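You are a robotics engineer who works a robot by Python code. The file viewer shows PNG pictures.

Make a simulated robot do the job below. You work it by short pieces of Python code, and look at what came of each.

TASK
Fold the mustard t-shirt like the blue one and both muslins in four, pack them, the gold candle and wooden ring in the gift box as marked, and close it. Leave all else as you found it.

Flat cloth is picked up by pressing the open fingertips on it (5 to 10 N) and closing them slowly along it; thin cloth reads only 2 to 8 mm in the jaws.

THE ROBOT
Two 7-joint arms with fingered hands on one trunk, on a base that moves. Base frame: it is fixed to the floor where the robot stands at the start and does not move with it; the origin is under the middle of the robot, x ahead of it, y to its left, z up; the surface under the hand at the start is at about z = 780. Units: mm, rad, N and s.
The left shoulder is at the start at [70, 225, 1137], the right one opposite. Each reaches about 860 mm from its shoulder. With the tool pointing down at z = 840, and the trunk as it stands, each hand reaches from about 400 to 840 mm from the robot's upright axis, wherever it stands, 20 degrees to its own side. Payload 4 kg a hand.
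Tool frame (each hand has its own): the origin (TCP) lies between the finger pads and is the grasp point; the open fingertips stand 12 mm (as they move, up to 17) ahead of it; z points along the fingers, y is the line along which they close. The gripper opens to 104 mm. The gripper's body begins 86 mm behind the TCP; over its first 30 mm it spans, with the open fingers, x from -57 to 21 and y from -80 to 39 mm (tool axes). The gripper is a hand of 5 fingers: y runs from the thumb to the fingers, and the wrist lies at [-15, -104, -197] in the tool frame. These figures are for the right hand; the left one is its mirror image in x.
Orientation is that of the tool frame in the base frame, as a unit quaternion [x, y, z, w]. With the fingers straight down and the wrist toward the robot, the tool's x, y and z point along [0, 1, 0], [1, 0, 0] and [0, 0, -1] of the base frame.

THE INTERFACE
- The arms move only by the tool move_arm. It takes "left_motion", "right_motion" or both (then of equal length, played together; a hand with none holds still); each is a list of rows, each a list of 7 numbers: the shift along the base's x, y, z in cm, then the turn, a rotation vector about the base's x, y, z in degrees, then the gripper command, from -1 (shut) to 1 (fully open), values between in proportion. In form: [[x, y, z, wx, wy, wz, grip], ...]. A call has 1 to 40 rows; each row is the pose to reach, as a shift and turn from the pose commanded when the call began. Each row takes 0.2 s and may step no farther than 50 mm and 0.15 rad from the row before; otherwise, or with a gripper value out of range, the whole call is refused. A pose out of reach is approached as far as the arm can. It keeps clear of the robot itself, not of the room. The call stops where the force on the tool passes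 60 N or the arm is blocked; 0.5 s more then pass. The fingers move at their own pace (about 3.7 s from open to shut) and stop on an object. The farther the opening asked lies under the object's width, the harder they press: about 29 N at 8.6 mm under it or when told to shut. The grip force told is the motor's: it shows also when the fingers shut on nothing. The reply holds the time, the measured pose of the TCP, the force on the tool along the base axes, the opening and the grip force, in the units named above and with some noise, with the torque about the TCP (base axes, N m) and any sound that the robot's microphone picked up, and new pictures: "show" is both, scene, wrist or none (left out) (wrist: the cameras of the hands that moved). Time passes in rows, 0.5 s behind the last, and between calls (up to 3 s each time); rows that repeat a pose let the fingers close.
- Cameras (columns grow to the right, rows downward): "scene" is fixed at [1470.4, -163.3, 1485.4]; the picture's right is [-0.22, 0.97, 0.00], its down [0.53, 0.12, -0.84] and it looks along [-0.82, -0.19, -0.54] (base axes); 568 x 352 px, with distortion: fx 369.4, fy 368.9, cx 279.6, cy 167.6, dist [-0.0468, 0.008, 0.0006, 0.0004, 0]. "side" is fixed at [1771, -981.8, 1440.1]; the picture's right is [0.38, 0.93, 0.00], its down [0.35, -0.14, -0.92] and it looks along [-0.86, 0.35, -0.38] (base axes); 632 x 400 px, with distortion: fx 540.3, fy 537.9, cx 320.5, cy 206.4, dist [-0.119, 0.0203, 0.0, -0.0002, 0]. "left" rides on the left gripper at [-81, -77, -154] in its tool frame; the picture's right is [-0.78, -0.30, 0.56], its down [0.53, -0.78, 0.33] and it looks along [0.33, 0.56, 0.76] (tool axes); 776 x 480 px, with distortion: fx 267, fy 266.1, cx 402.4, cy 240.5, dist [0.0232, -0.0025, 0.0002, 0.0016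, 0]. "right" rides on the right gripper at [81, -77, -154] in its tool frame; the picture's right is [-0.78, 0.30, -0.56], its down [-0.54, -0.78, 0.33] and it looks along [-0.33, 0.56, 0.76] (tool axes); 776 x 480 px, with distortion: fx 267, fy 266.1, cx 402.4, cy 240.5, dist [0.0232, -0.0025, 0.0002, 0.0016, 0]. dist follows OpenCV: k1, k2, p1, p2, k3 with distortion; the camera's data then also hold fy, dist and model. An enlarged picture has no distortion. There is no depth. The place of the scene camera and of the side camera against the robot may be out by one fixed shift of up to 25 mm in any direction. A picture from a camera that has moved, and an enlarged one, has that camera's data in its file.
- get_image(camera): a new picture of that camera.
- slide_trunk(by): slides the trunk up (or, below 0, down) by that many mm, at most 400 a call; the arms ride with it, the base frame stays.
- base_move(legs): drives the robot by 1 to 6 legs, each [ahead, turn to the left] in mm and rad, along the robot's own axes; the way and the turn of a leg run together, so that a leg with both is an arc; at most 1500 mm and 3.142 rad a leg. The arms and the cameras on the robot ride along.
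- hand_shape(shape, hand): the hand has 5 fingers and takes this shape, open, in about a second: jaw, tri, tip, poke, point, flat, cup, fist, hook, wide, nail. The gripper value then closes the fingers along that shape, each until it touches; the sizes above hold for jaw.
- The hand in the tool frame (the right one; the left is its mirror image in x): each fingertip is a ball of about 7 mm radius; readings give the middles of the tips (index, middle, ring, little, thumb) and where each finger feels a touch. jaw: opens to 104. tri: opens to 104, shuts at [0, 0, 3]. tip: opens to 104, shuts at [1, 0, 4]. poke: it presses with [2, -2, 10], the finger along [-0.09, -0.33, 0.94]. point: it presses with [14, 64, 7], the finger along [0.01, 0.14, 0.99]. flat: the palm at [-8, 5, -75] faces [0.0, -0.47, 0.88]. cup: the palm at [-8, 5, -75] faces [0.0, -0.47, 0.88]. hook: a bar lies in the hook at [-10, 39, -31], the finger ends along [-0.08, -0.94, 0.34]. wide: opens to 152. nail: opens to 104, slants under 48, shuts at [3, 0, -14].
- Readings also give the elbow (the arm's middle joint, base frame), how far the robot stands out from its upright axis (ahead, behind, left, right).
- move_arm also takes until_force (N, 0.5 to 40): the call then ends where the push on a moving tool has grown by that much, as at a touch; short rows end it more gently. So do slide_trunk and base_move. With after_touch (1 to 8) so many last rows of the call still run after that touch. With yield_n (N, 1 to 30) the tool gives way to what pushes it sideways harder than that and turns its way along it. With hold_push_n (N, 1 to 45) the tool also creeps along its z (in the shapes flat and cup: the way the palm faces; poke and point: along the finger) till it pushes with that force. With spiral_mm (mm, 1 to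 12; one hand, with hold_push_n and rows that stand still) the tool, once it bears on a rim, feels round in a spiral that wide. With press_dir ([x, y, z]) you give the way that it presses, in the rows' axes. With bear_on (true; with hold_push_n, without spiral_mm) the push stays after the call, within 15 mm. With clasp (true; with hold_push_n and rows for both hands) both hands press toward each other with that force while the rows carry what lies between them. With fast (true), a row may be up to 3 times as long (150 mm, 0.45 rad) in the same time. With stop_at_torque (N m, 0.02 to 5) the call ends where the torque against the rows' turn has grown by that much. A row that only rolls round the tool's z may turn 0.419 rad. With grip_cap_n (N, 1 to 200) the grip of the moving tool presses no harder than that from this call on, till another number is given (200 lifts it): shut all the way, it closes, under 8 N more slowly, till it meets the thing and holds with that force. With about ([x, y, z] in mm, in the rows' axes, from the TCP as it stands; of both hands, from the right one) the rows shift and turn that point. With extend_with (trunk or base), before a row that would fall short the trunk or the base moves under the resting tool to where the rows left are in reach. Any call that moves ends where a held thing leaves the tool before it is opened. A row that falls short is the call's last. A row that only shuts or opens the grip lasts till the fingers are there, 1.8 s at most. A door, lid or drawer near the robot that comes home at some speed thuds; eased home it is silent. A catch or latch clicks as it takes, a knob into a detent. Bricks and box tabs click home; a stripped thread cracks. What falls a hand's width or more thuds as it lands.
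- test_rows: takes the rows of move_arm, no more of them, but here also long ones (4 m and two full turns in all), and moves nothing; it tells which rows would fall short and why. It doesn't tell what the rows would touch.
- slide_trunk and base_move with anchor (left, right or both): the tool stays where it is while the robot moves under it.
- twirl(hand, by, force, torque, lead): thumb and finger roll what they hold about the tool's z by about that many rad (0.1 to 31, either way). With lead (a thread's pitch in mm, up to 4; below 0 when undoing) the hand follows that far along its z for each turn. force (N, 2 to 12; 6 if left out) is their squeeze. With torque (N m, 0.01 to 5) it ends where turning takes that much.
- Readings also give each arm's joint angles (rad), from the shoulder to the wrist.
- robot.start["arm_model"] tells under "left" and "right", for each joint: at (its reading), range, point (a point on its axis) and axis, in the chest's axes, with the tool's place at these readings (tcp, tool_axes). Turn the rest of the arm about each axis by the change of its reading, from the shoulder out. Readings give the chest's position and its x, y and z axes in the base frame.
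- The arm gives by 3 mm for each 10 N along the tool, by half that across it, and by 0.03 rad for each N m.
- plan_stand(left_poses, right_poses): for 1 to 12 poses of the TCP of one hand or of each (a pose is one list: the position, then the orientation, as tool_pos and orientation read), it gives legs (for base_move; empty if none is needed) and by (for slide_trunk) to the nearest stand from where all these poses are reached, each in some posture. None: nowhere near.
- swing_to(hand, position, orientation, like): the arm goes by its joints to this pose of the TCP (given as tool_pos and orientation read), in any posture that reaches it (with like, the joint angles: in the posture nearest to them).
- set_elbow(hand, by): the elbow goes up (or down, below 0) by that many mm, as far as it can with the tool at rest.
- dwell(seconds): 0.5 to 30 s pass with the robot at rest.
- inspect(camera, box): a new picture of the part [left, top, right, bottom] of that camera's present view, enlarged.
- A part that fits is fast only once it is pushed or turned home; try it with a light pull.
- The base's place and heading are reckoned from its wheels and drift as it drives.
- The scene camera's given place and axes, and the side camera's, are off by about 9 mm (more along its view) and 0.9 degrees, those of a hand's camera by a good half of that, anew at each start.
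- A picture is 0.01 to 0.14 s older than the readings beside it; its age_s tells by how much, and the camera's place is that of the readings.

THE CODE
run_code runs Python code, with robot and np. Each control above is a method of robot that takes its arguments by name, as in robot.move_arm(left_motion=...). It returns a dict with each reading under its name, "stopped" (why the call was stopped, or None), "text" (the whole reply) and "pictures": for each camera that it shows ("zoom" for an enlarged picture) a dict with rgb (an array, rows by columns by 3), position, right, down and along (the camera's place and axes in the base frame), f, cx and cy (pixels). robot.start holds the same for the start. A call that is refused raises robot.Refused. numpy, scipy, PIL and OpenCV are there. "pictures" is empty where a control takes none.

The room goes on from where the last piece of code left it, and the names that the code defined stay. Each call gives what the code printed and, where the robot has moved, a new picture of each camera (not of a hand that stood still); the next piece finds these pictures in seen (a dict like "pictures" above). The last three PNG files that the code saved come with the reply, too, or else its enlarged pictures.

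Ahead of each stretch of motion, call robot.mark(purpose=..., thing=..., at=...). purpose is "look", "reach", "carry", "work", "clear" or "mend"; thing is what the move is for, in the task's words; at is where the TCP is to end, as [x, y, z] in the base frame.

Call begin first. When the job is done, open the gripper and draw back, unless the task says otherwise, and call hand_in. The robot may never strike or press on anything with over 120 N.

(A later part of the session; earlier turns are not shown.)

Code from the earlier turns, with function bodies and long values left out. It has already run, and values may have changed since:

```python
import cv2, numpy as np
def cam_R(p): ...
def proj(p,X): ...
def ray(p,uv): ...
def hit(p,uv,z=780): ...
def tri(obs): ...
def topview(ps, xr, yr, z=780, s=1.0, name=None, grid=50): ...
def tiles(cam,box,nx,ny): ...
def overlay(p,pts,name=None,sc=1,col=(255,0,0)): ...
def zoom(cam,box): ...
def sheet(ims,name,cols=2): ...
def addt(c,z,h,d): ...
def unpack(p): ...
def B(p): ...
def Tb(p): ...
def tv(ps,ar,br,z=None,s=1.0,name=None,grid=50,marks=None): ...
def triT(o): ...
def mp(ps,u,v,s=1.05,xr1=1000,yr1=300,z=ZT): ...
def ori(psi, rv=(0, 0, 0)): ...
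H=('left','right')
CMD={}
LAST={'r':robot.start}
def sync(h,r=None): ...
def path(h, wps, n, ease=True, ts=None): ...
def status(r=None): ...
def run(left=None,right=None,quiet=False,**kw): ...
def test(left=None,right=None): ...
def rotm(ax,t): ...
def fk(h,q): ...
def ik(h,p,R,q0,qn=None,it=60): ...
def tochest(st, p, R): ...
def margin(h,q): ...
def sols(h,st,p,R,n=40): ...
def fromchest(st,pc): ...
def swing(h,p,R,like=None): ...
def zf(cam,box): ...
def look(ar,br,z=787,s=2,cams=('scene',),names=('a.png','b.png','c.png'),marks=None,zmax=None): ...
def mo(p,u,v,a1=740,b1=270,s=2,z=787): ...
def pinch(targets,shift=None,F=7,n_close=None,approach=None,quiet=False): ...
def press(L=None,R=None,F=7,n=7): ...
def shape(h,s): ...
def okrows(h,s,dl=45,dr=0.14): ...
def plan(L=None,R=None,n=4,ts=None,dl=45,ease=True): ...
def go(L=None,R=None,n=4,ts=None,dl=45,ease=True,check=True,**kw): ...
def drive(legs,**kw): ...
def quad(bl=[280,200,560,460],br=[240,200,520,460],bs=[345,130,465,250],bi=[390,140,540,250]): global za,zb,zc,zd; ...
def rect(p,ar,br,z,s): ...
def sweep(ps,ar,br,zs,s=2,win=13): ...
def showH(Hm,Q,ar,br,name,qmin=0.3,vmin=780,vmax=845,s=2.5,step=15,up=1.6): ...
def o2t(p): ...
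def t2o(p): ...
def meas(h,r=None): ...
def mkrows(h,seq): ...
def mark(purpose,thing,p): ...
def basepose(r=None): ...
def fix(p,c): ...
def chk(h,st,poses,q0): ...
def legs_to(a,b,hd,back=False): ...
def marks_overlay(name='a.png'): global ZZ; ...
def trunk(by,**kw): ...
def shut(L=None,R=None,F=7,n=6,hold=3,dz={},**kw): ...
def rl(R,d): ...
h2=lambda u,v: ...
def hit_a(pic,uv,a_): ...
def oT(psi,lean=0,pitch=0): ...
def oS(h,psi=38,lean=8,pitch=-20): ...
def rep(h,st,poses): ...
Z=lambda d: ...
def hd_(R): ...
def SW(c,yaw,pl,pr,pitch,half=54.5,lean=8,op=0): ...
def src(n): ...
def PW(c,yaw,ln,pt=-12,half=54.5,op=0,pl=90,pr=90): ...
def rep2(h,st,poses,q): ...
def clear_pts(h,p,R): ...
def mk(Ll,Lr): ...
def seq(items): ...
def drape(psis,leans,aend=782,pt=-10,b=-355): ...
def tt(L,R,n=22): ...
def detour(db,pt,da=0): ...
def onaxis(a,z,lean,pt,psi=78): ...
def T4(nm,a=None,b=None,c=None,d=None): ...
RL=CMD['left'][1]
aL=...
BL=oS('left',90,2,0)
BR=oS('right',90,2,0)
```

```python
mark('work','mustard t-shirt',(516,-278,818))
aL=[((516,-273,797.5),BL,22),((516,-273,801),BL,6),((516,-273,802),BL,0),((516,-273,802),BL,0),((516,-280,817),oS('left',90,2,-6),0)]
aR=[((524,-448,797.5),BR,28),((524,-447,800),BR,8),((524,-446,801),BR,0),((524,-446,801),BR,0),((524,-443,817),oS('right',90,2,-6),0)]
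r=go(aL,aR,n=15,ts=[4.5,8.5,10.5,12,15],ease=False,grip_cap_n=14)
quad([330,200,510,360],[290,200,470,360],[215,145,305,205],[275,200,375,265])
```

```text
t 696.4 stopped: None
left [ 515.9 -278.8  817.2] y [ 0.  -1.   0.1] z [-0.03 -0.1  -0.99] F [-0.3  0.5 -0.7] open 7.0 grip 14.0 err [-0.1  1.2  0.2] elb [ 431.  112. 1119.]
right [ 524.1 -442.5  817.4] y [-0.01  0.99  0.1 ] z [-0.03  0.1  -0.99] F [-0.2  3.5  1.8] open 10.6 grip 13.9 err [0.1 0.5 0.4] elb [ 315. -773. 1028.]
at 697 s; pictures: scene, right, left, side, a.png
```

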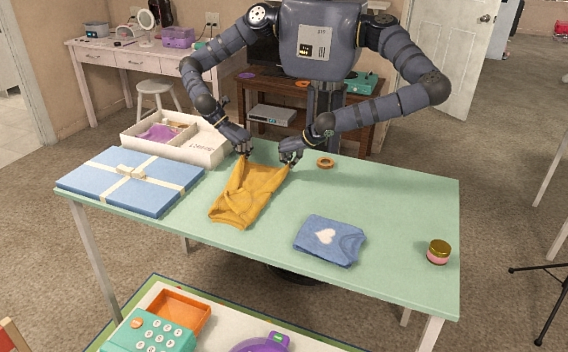

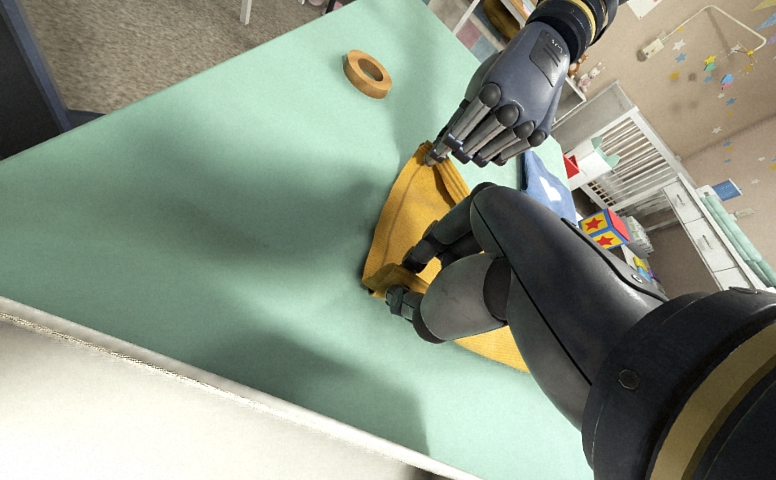

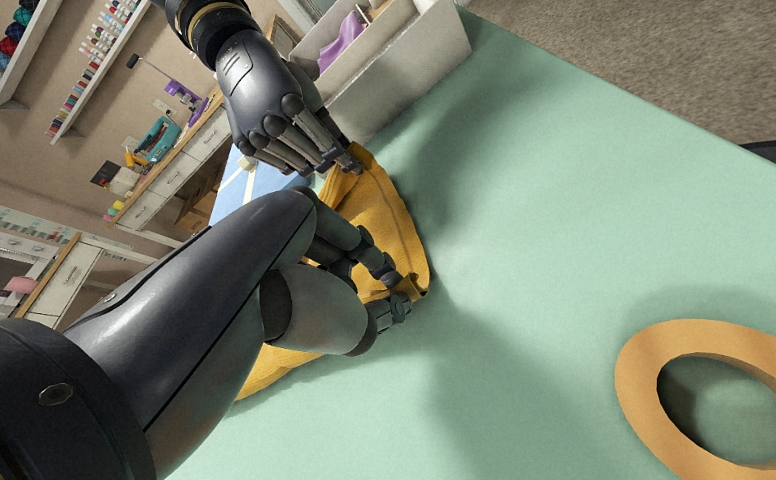

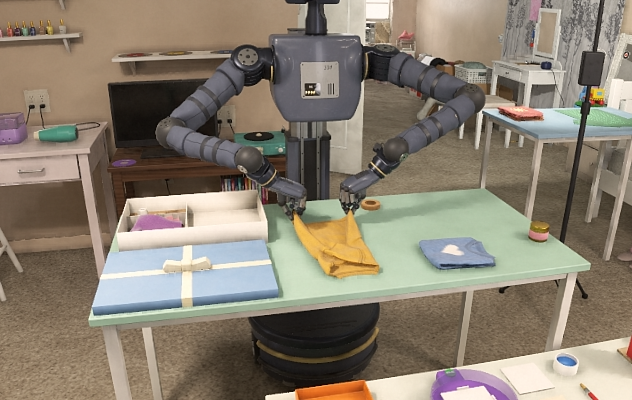

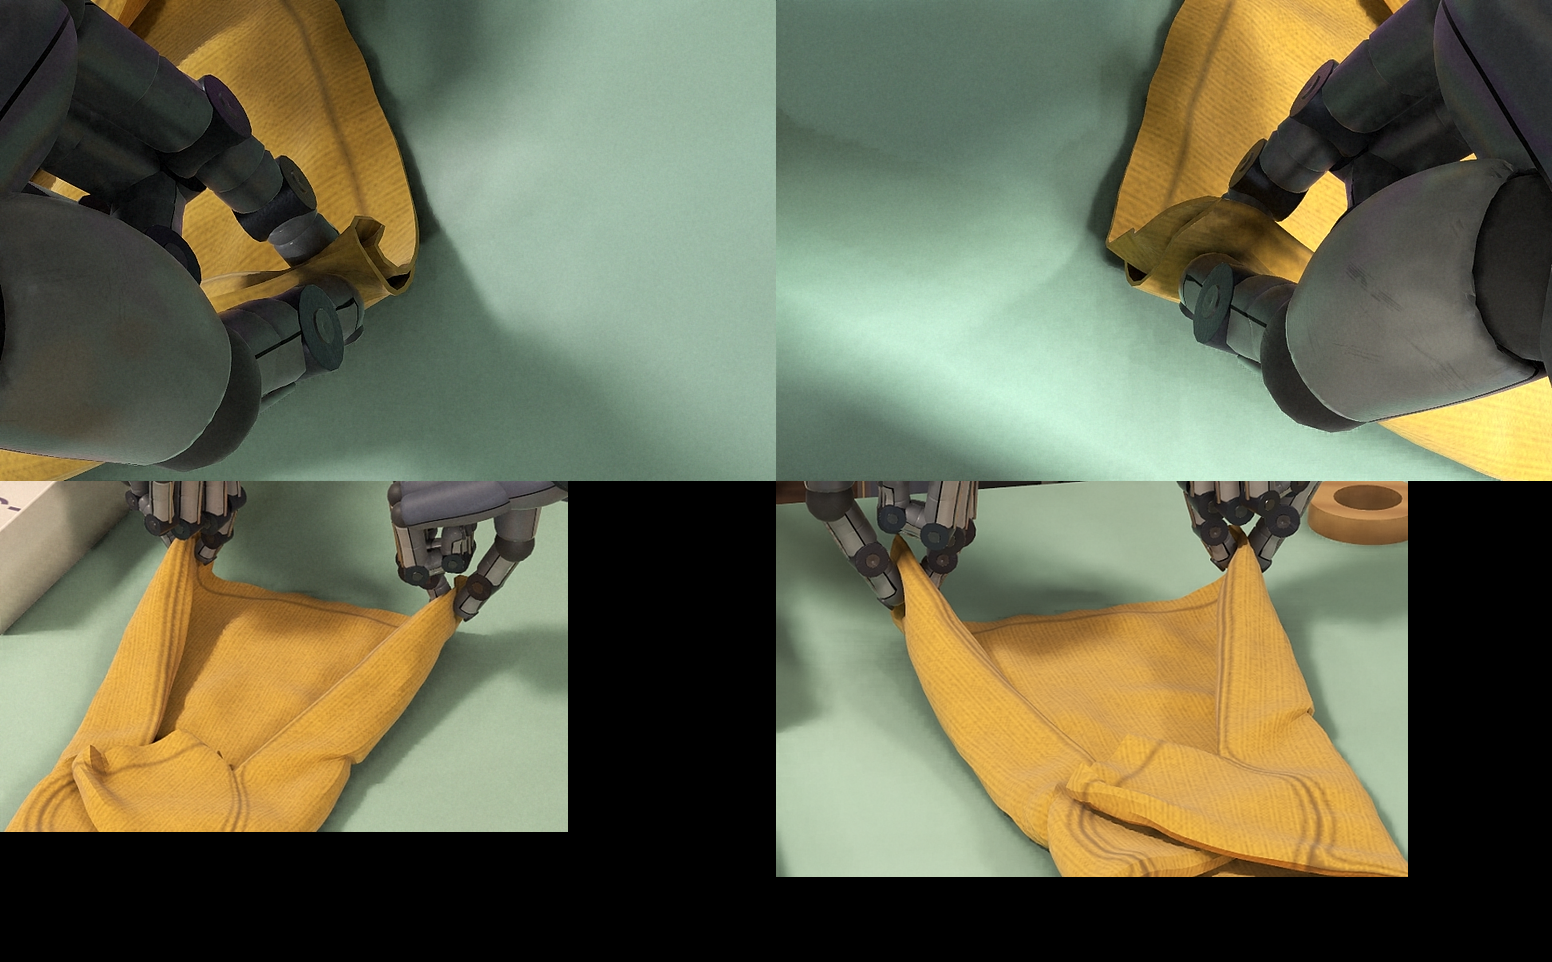

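```python
PL=oS('left',90,2,-12);PR=oS('right',90,2,-12)
aL=[((516,-302,816),PL,0),((517,-322,803),PL,0),((517,-328,801),PL,12),((517,-334,801),PL,24),((517,-333,822),PL,26),((522,-300,856),PL,28),((535,-268,876),PL,30),((542,-258,880),PL,30),((545,-255,881),PL,30),((548,-252,882),PL,30),((552,-250,884),PL,32)]
aR=[((524,-440,815),PR,0),((524,-438,813),PR,0),((524,-439,813),PR,0),((524,-441,813),PR,0),((524,-441,813),PR,0),((524,-430,813),oS('right',90,2,-6),0),((524,-409,802),oS('right',90,2,4),0),((524,-401,801),oS('right',90,2,6),12),((524,-387,801),oS('right',90,2,4),26),((524,-388,824),oS('right',90,2,0),28),((545,-450,880),oS('right',88,2,-10),32)]
mark('work','mustard t-shirt',(524,-387,801))
r=go(aL,aR,n=31,ts=[2.5,5,7,9.5,12,15,18,20.5,23.5,26,31],ease=False)
_=look((440,860),(-520,-200),z=795,s=2.2,cams=('scene','side'),names=('b.png','c.png'))
quad([330,130,570,380],[230,140,470,340],[205,150,305,225],[275,205,385,280])
```

```text
t 703.9 stopped: None
left [ 552.2 -249.6  883.8] y [ 0.   -0.98  0.2 ] z [-0.03 -0.2  -0.98] F [-1.  -0.1 -0.5] open 30.9 grip 0.0 err [ 0.2  0.4 -0.2] elb [ 407.  145. 1131.]
right [ 544.9 -449.6  879.9] y [0.03 0.98 0.17] z [-0.03  0.17 -0.98] F [3.  2.3 1.7] open 32.5 grip 0.1 err [-0.1  0.4 -0.1] elb [ 321. -782. 1046.]
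at 704 s; pictures: scene, right, left, side, b.png, c.png, a.png
```

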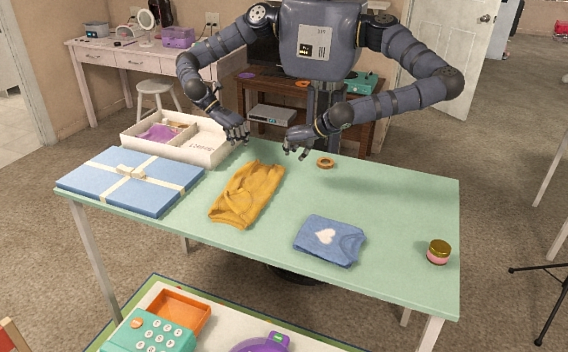

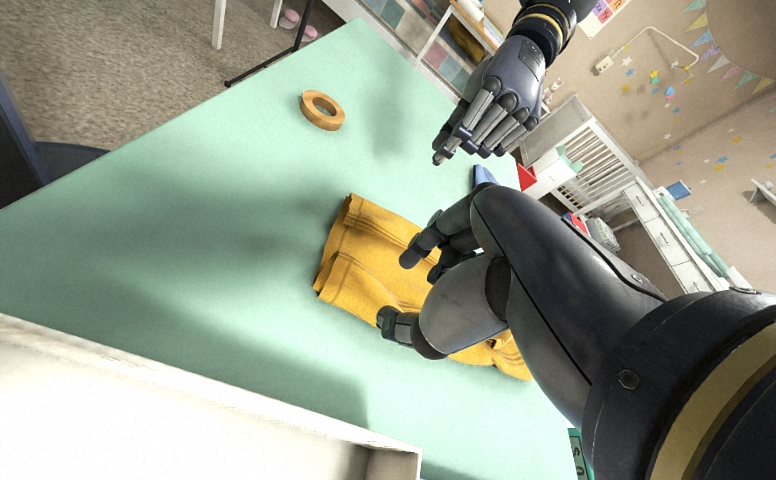

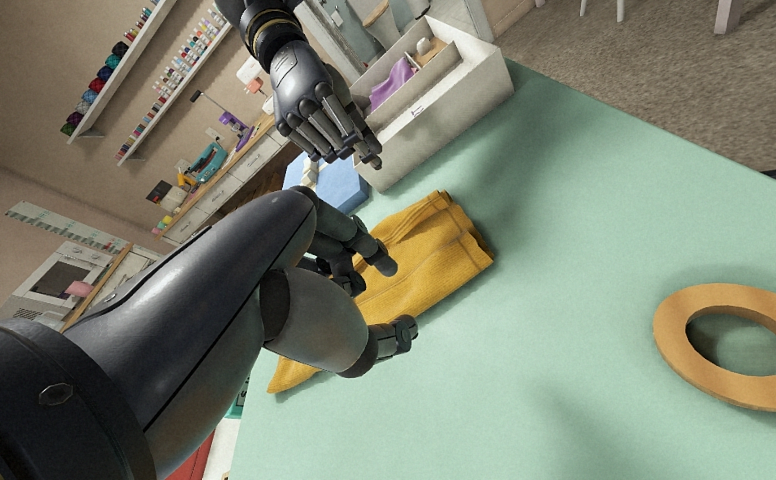

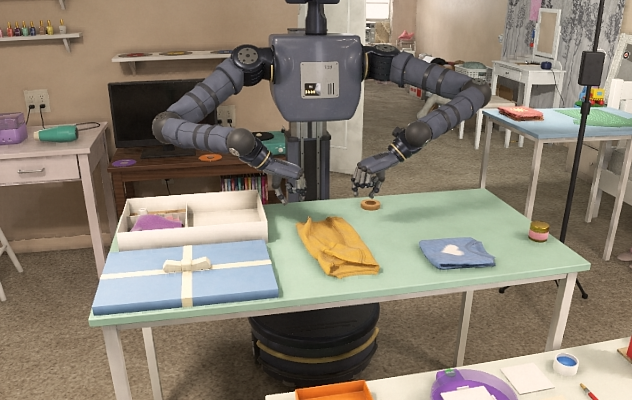

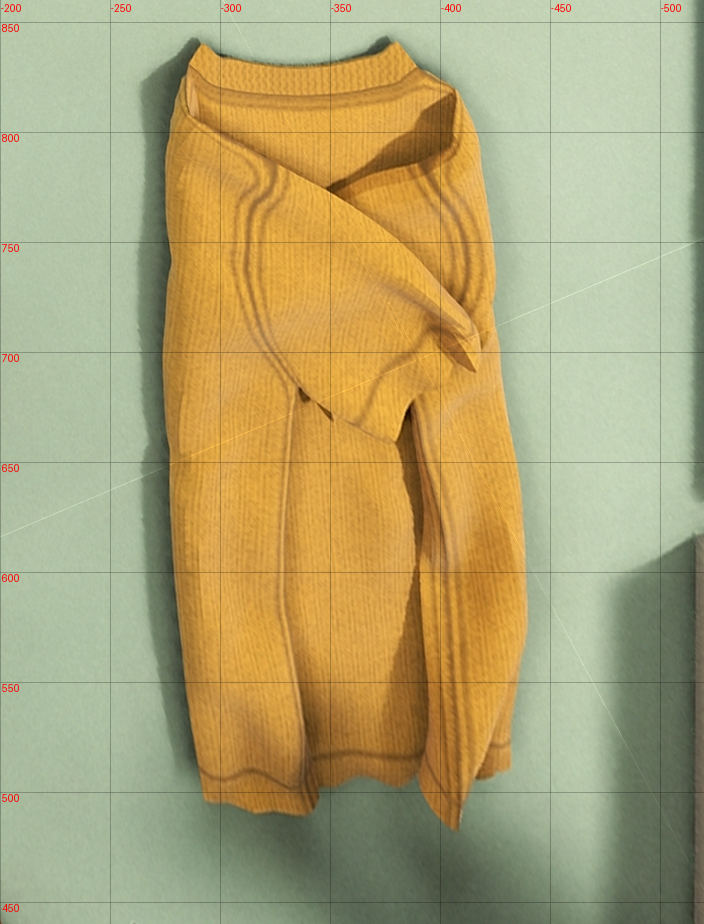

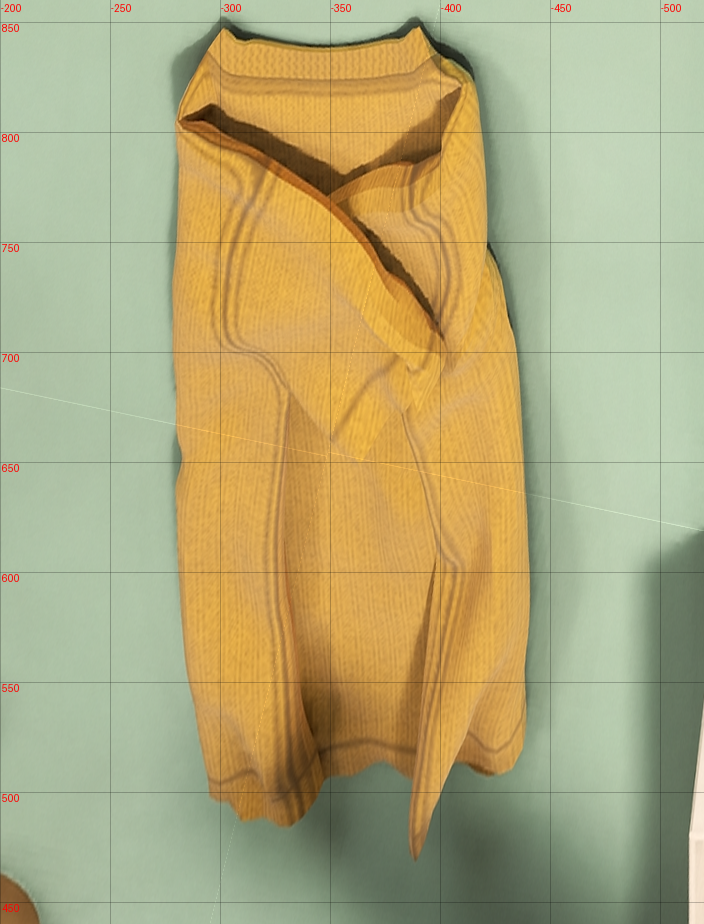

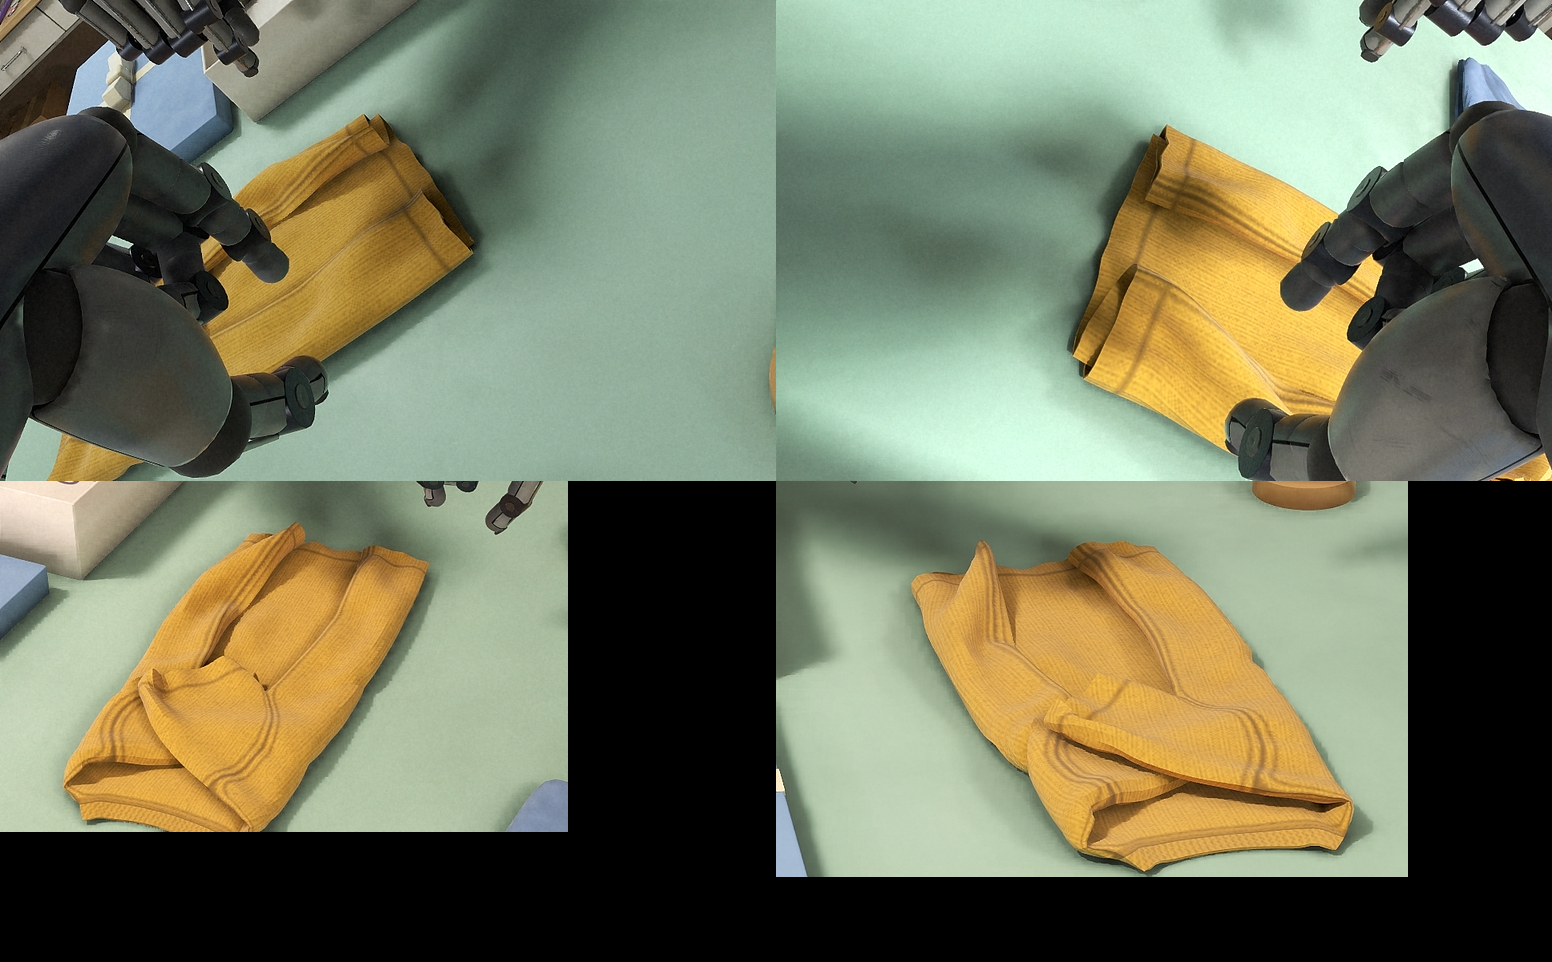

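```python
T4('R flap tip',b=(1138,265),c=(297,523),d=(983,542))
EL=oS('left',8,18,-2);ER=oS('right',8,18,-2)
S_=oS('right',90,2,-6)
aR=[((524,-436,835),S_,6),((521,-422,807),S_,4),((521,-393,804),S_,4),((521,-383,799.5),S_,4),((526,-386,835),S_,14),((620,-425,890),oS('right',60,8,-4),34),((745,-425,890),oS('right',25,15,-2),46),((806,-405,852),ER,48)]
aL=[((565,-240,888),oS('left',84,3,-10),34),((600,-228,895),oS('left',74,5,-8),38),((640,-225,898),oS('left',62,7,-6),42),((665,-228,899),oS('left',54,9,-5),44),((695,-235,898),oS('left',45,10,-4),46),((750,-255,890),oS('left',28,14,-3),50),((795,-278,868),oS('left',14,17,-2),52),((813,-289,852),EL,52)]
a=plan(aL,aR,n=31,ts=[4,7,10,12,14.5,20,26,31],ease=False);t=test(**a)
if 'every row is in reach' in t['text']:
    mark('work','mustard t-shirt',(806,-405,852))
    r=run(**a)
    quad([330,200,570,440],[230,200,470,440],[195,150,305,235],[275,205,395,290])
```

```text
R flap tip (array([ 507.9, -395.8,  809.9]), [array([ 0.7, -6.5]), array([-1.9,  1.1]), array([-1.6,  1.2])])
every row is in reach
left fingertips at the last pose, as now bent (base frame): [[774.0, -428.0, 849.0], [755.0, -397.0, 894.0], [758.0, -379.0, 897.0], [760.0, -365.0, 899.0], [731.0, -414.0, 848.0]]
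right fingertips at the last pose, as now bent (base frame): [[750.0, -533.0, 849.0], [722.0, -556.0, 894.0], [718.0, -574.0, 896.0], [716.0, -587.0, 899.0], [703.0, -532.0, 848.0]]
t 711.1 stopped: None
left [ 813.1 -288.2  851.9] y [ 0.99 -0.14  0.03] z [-0.01 -0.3  -0.95] F [ 0.2 -1.4 -1. ] open 50.7 grip 0.1 err [ 0.1  0.8 -0.1] elb [ 495.  -14. 1151.]
right [ 805.8 -404.3  851.5] y [0.99 0.14 0.03] z [-0.01  0.31 -0.95] F [-0.1  2.7  2. ] open 46.9 grip 0.0 err [-0.2  0.7 -0.5] elb [ 433. -641. 1031.]
at 711 s; pictures: scene, right, left, side, a.png
```

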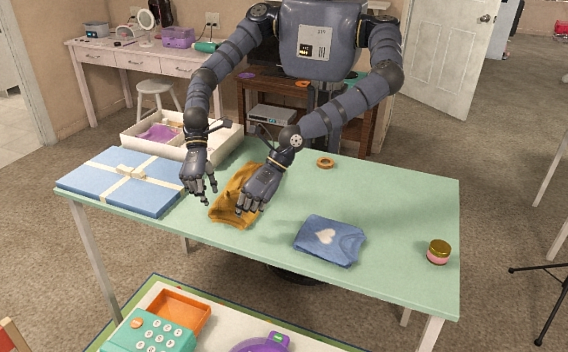

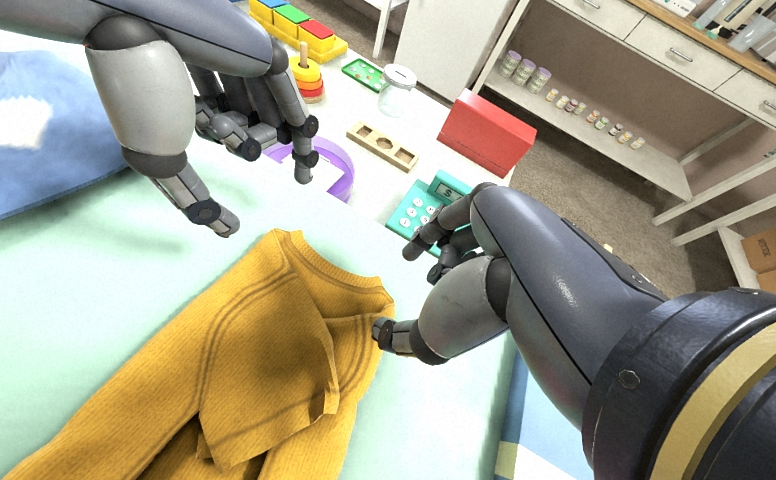

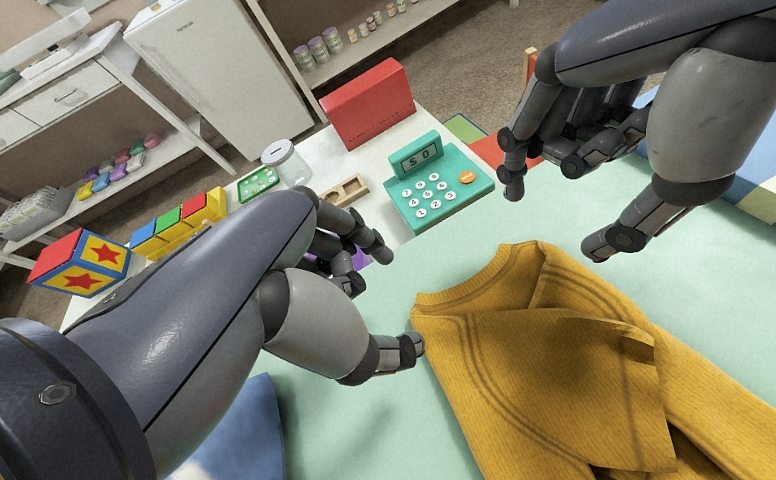

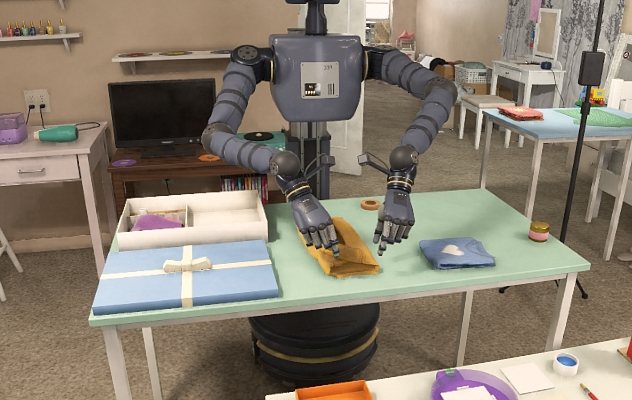

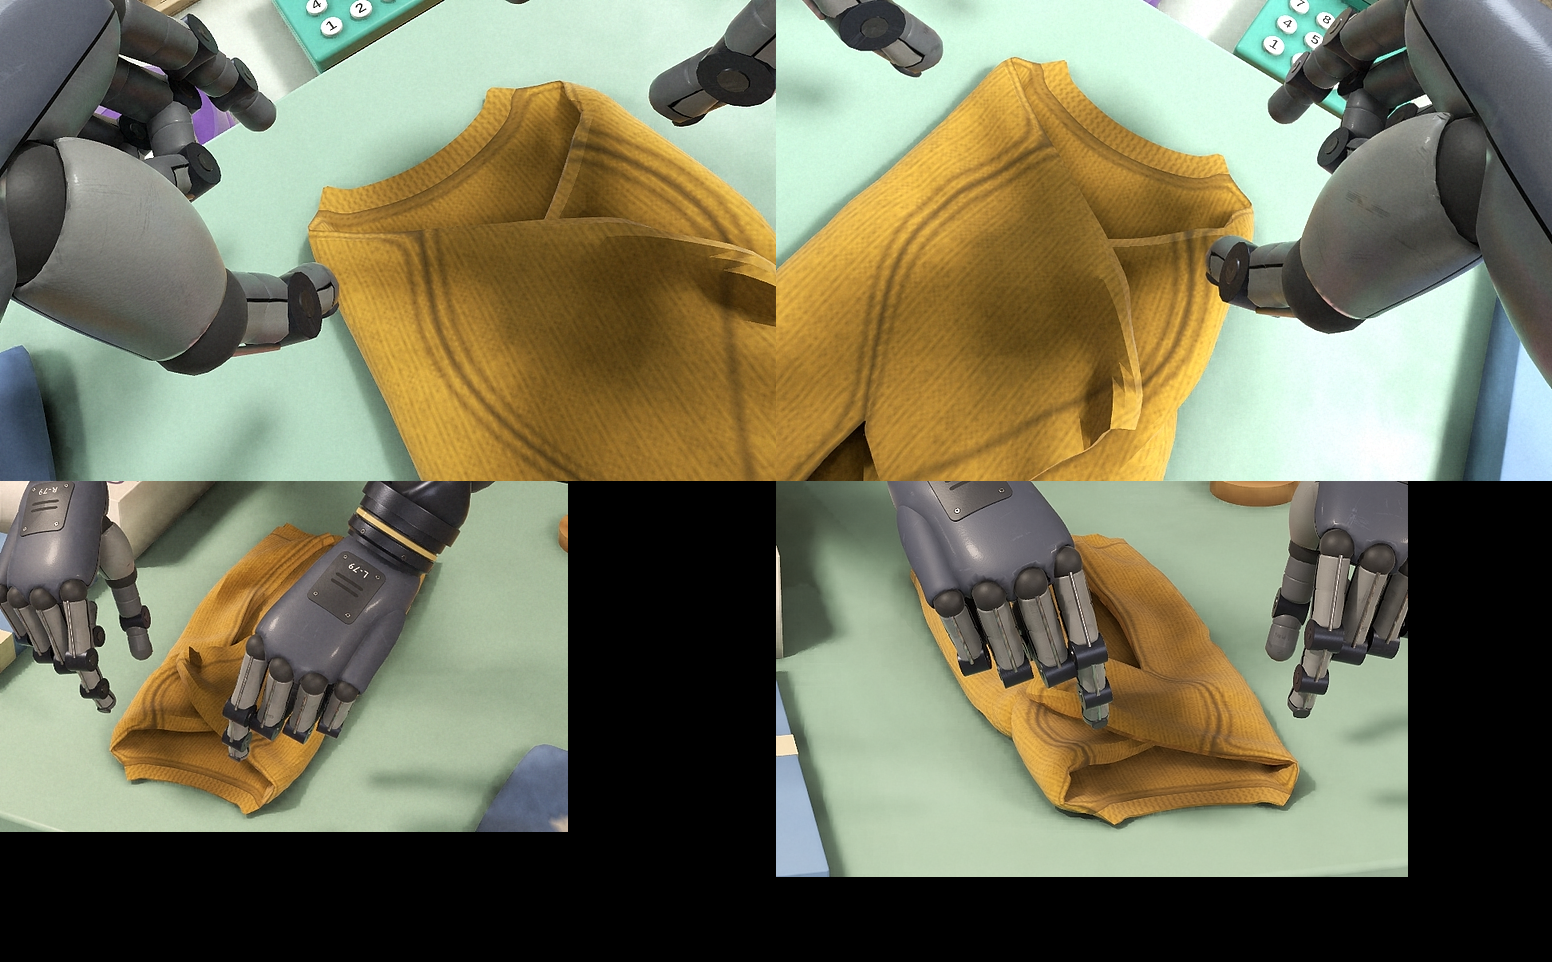

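```python
T4('L neck',a=(323,187),b=(1063,62))
T4('L corner',a=(310,232),b=(1012,60))
T4('R neck',a=(488,88),b=(1222,156))
T4('R corner',a=(563,82),b=(1253,208))
T4('L shoulder pt',a=(428,232),b=(1050,147))
T4('R shoulder pt',a=(578,145),b=(1190,233))
r=LAST['r']
for h in H: print(h,np.round([Tb(x) for x in np.array(r[h+'_fingertips'])],1) if np.abs(np.array(r[h+'_fingertips'])).max()>200 else np.round(CMD[h][1].apply(np.array(r[h+'_fingertips']))+CMD[h][0],1))
```

```text
L neck (array([ 836.9, -298.3,  783.4]), [array([0.5, 1.1]), array([ 0.7, -0.8])])
L corner (array([ 818.3, -285. ,  794. ]), [array([-0.4, -1. ]), array([-0.7,  0.7])])
R neck (array([ 837.9, -387.7,  782.9]), [array([0.2, 0.4]), array([ 0.3, -0.3])])
R corner (array([ 819.7, -412.1,  789.8]), [array([-0.3, -0.5]), array([-0.3,  0.4])])
L shoulder pt (array([ 790.8, -326.5,  802.7]), [array([-0.4, -1. ]), array([-0.7,  0.7])])
R shoulder pt (array([ 790.4, -393.1,  802.3]), [array([-0.8, -1.4]), array([-0.9,  1.1])])
left [[ 844.9 -295.2  850. ]
 [ 811.3 -265.1  894.5]
 [ 810.3 -247.3  897.4]
 [ 810.  -233.2  900. ]
 [ 780.8 -285.7  847.7]]
right [[ 835.2 -399.2  849.4]
 [ 805.  -428.8  893.8]
 [ 803.6 -446.5  895.9]
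 [ 804.1 -459.4  898.8]
 [ 774.5 -408.3  846.8]]
at 711 s; pictures: none, as the robot has not moved
```

```python
EL=oS('left',8,18,1);ER=oS('right',8,18,1)
mark('reach','mustard t-shirt',(811,-400,795))
r=go([((815,-295,815),EL,50),((815,-295,795.5),EL,50)],[((811,-400,815),ER,50),((811,-400,795.5),ER,50)],n=6,ts=[3.5,6],quiet=True)
pL=np.array([808,-294,794.]);pR=np.array([805,-401,794.])
mark('work','mustard t-shirt',(800,-401,832))
r=go([(pL,EL,8),(pL,EL,0),(pL,EL,0),(pL+[0,0,12],EL,0),((802,-294,832),EL,0)],[(pR,ER,8),(pR,ER,0),(pR,ER,0),(pR+[0,0,12],ER,0),((800,-401,832),ER,0)],n=17,ts=[8,10,12,14,17],ease=False,grip_cap_n=16)
quad([330,200,570,440],[230,200,470,440],[195,150,305,235],[275,205,395,290])
```

```text
t 717.6 stopped: stopped in row 17 (right hand): the held thing left the tool; the commanded pose is now the measured one
left [ 802.5 -293.1  831.7] y [ 0.99 -0.14 -0.02] z [-0.06 -0.3  -0.95] F [-0.2  0.1 -0.7] open 8.3 grip 15.4 err [ 0.5  0.9 -0.3] elb [ 496.  -23. 1144.]
right [ 799.5 -401.   831.6] y [ 0.99  0.14 -0.02] z [-0.06  0.3  -0.95] F [0.5 2.3 1.6] open 1.4 grip 0.1 err [-0.5  0.  -0.4] elb [ 435. -633. 1030.]
at 718 s; pictures: scene, right, left, side, a.png
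```

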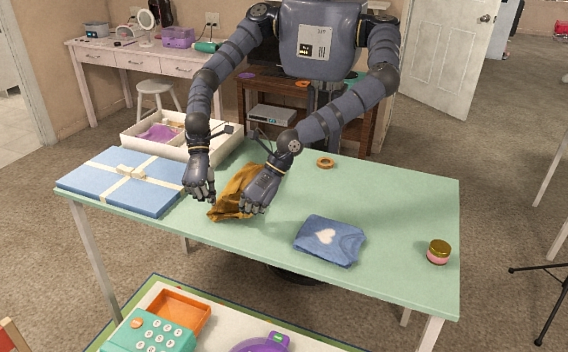

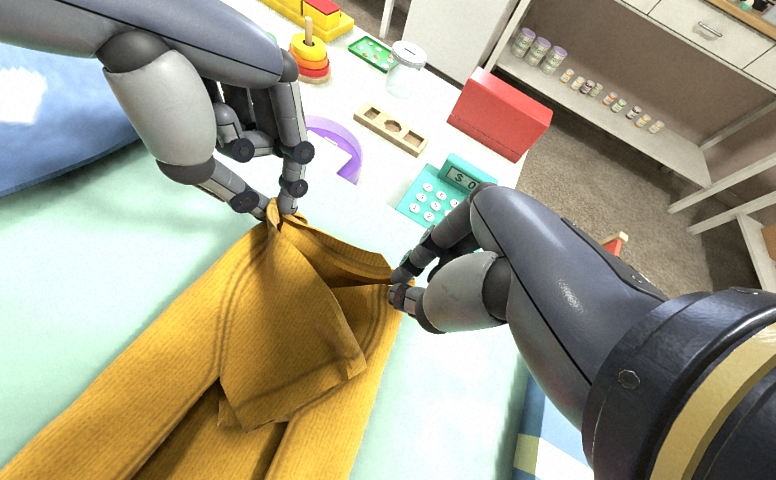

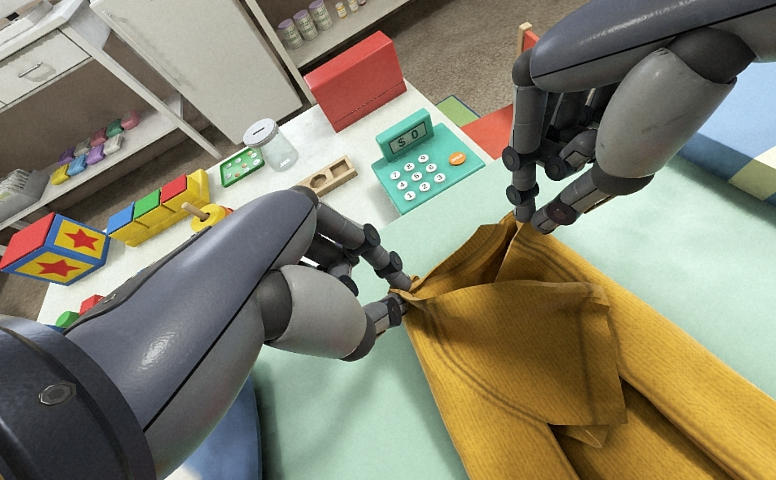

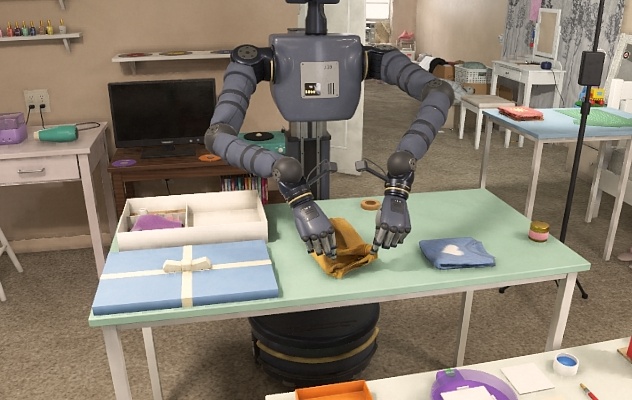

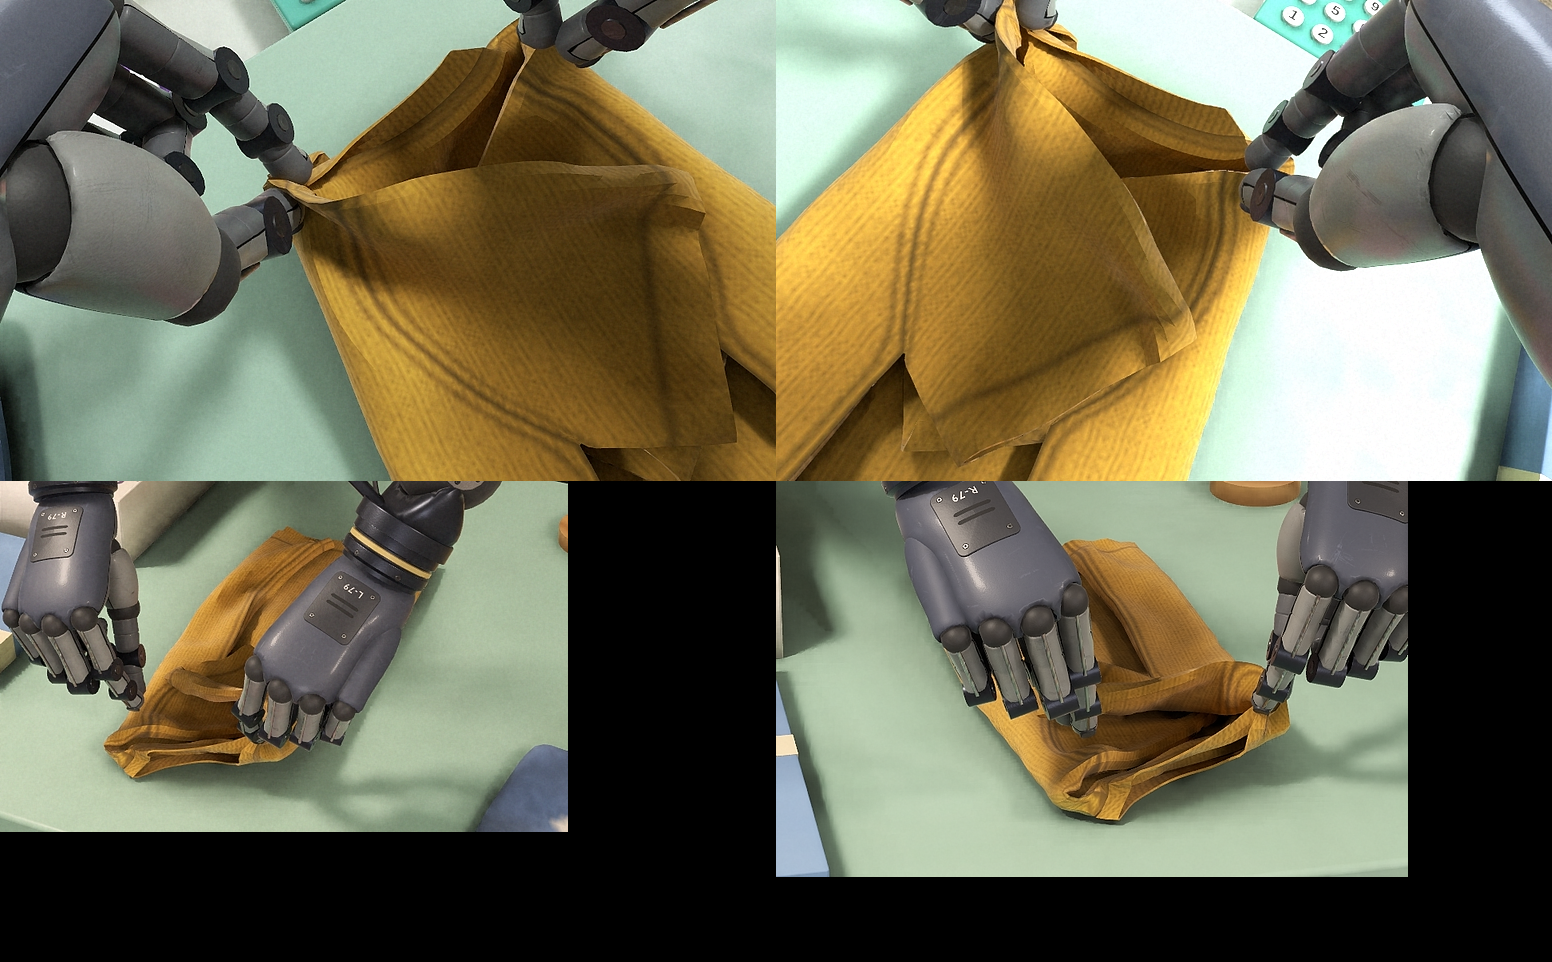

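```python
for h in H: sync(h)
CMD['left'][2]=0
quad([450,190,590,290],[340,230,460,330],[200,190,260,230],[315,250,385,290])
print(CMD['left'][0],CMD['right'][0],CMD['right'][2])
```

```text
[ 802.51328403 -293.07000691  831.7       ] [ 799.46817753 -400.98913092  831.6       ] 0.0
at 718 s; pictures: a.png
```

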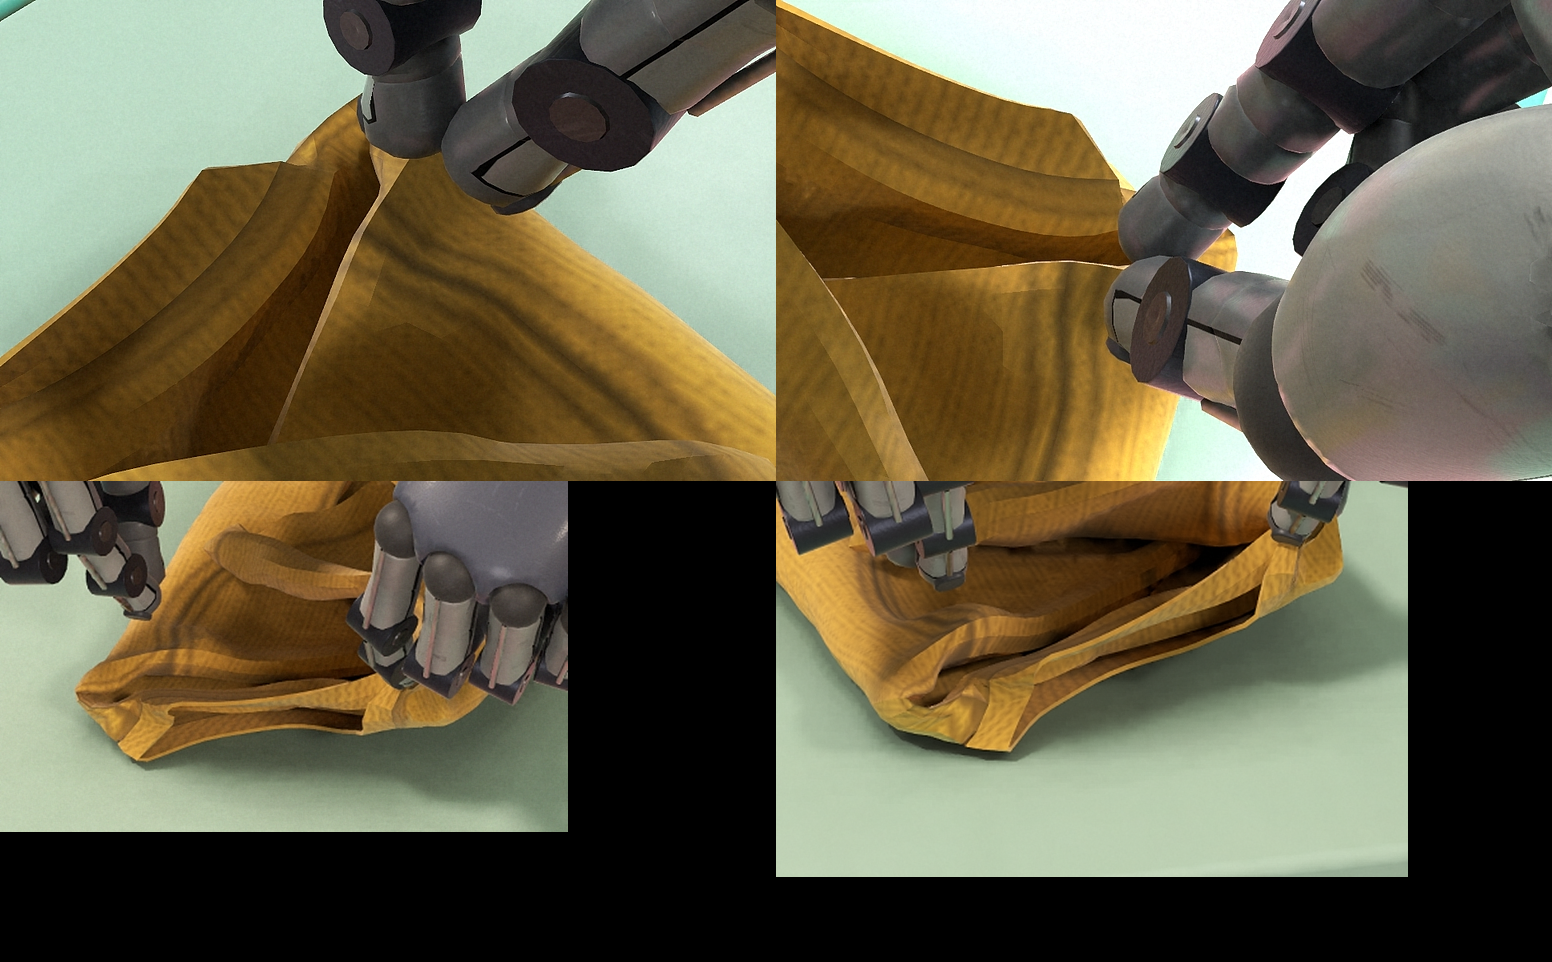

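```python
T4('rib base',a=(283,162),b=(1117,180))
T4('rib top',a=(204,170),b=(1072,114))
T4('corner',c=(77,692),d=(903,705))
T4('neck tip',c=(143,760),d=(1010,750))
T4('R shoulder pt',a=(385,215),b=(1080,265))
```

```text
rib base (array([ 822.4, -388.2,  803.3]), [array([-0.2, -0.3]), array([-0.2,  0.3])])
rib top (array([ 826.1, -375.6,  808.2]), [array([-0.2, -0.4]), array([-0.3,  0.3])])
corner (array([ 820.8, -410. ,  798.9]), [array([0.2, 2.1]), array([-1.2, -2.3])])
neck tip (array([ 828. , -382.4,  785.7]), [array([0. , 0.5]), array([-0.3, -0.5])])
R shoulder pt (array([ 800.4, -389.9,  815.4]), [array([0.3, 0.6]), array([ 0.4, -0.5])])
at 718 s; pictures: none, as the robot has not moved
```

```python
mark('mend','mustard t-shirt',(801,-398,832))
r=go(None,[((808,-398,830),ER,34),((810,-398,815),ER,50),((810,-398,794.5),ER,50)],n=9,ts=[4.5,6.5,9],quiet=True)
pR=np.array([803,-398,794.])
r=go(None,[(pR,ER,8),(pR,ER,0),(pR,ER,0),(pR+[0,0,12],ER,0),((801,-398,832),ER,0)],n=17,ts=[8,10,12,14,17],ease=False,grip_cap_n=18)
quad([330,180,570,420],[230,180,470,420],[195,150,305,235],[275,205,395,290])
```

```text
t 724.0 stopped: None
left [ 802.4 -293.2  831.9] y [ 0.99 -0.14 -0.02] z [-0.06 -0.3  -0.95] F [-0.2  0.1 -0.4] open 8.3 grip 16.2 err [-0.1 -0.1  0.2] elb [ 496.  -23. 1144.]
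right [ 800.5 -398.8  831.9] y [ 0.99  0.14 -0.02] z [-0.06  0.3  -0.95] F [ 3.7  1.7 -1.1] open 6.6 grip 18.0 err [-0.5 -0.8 -0.1] elb [ 435. -629. 1028.]
at 724 s; pictures: scene, right, side, a.png
```

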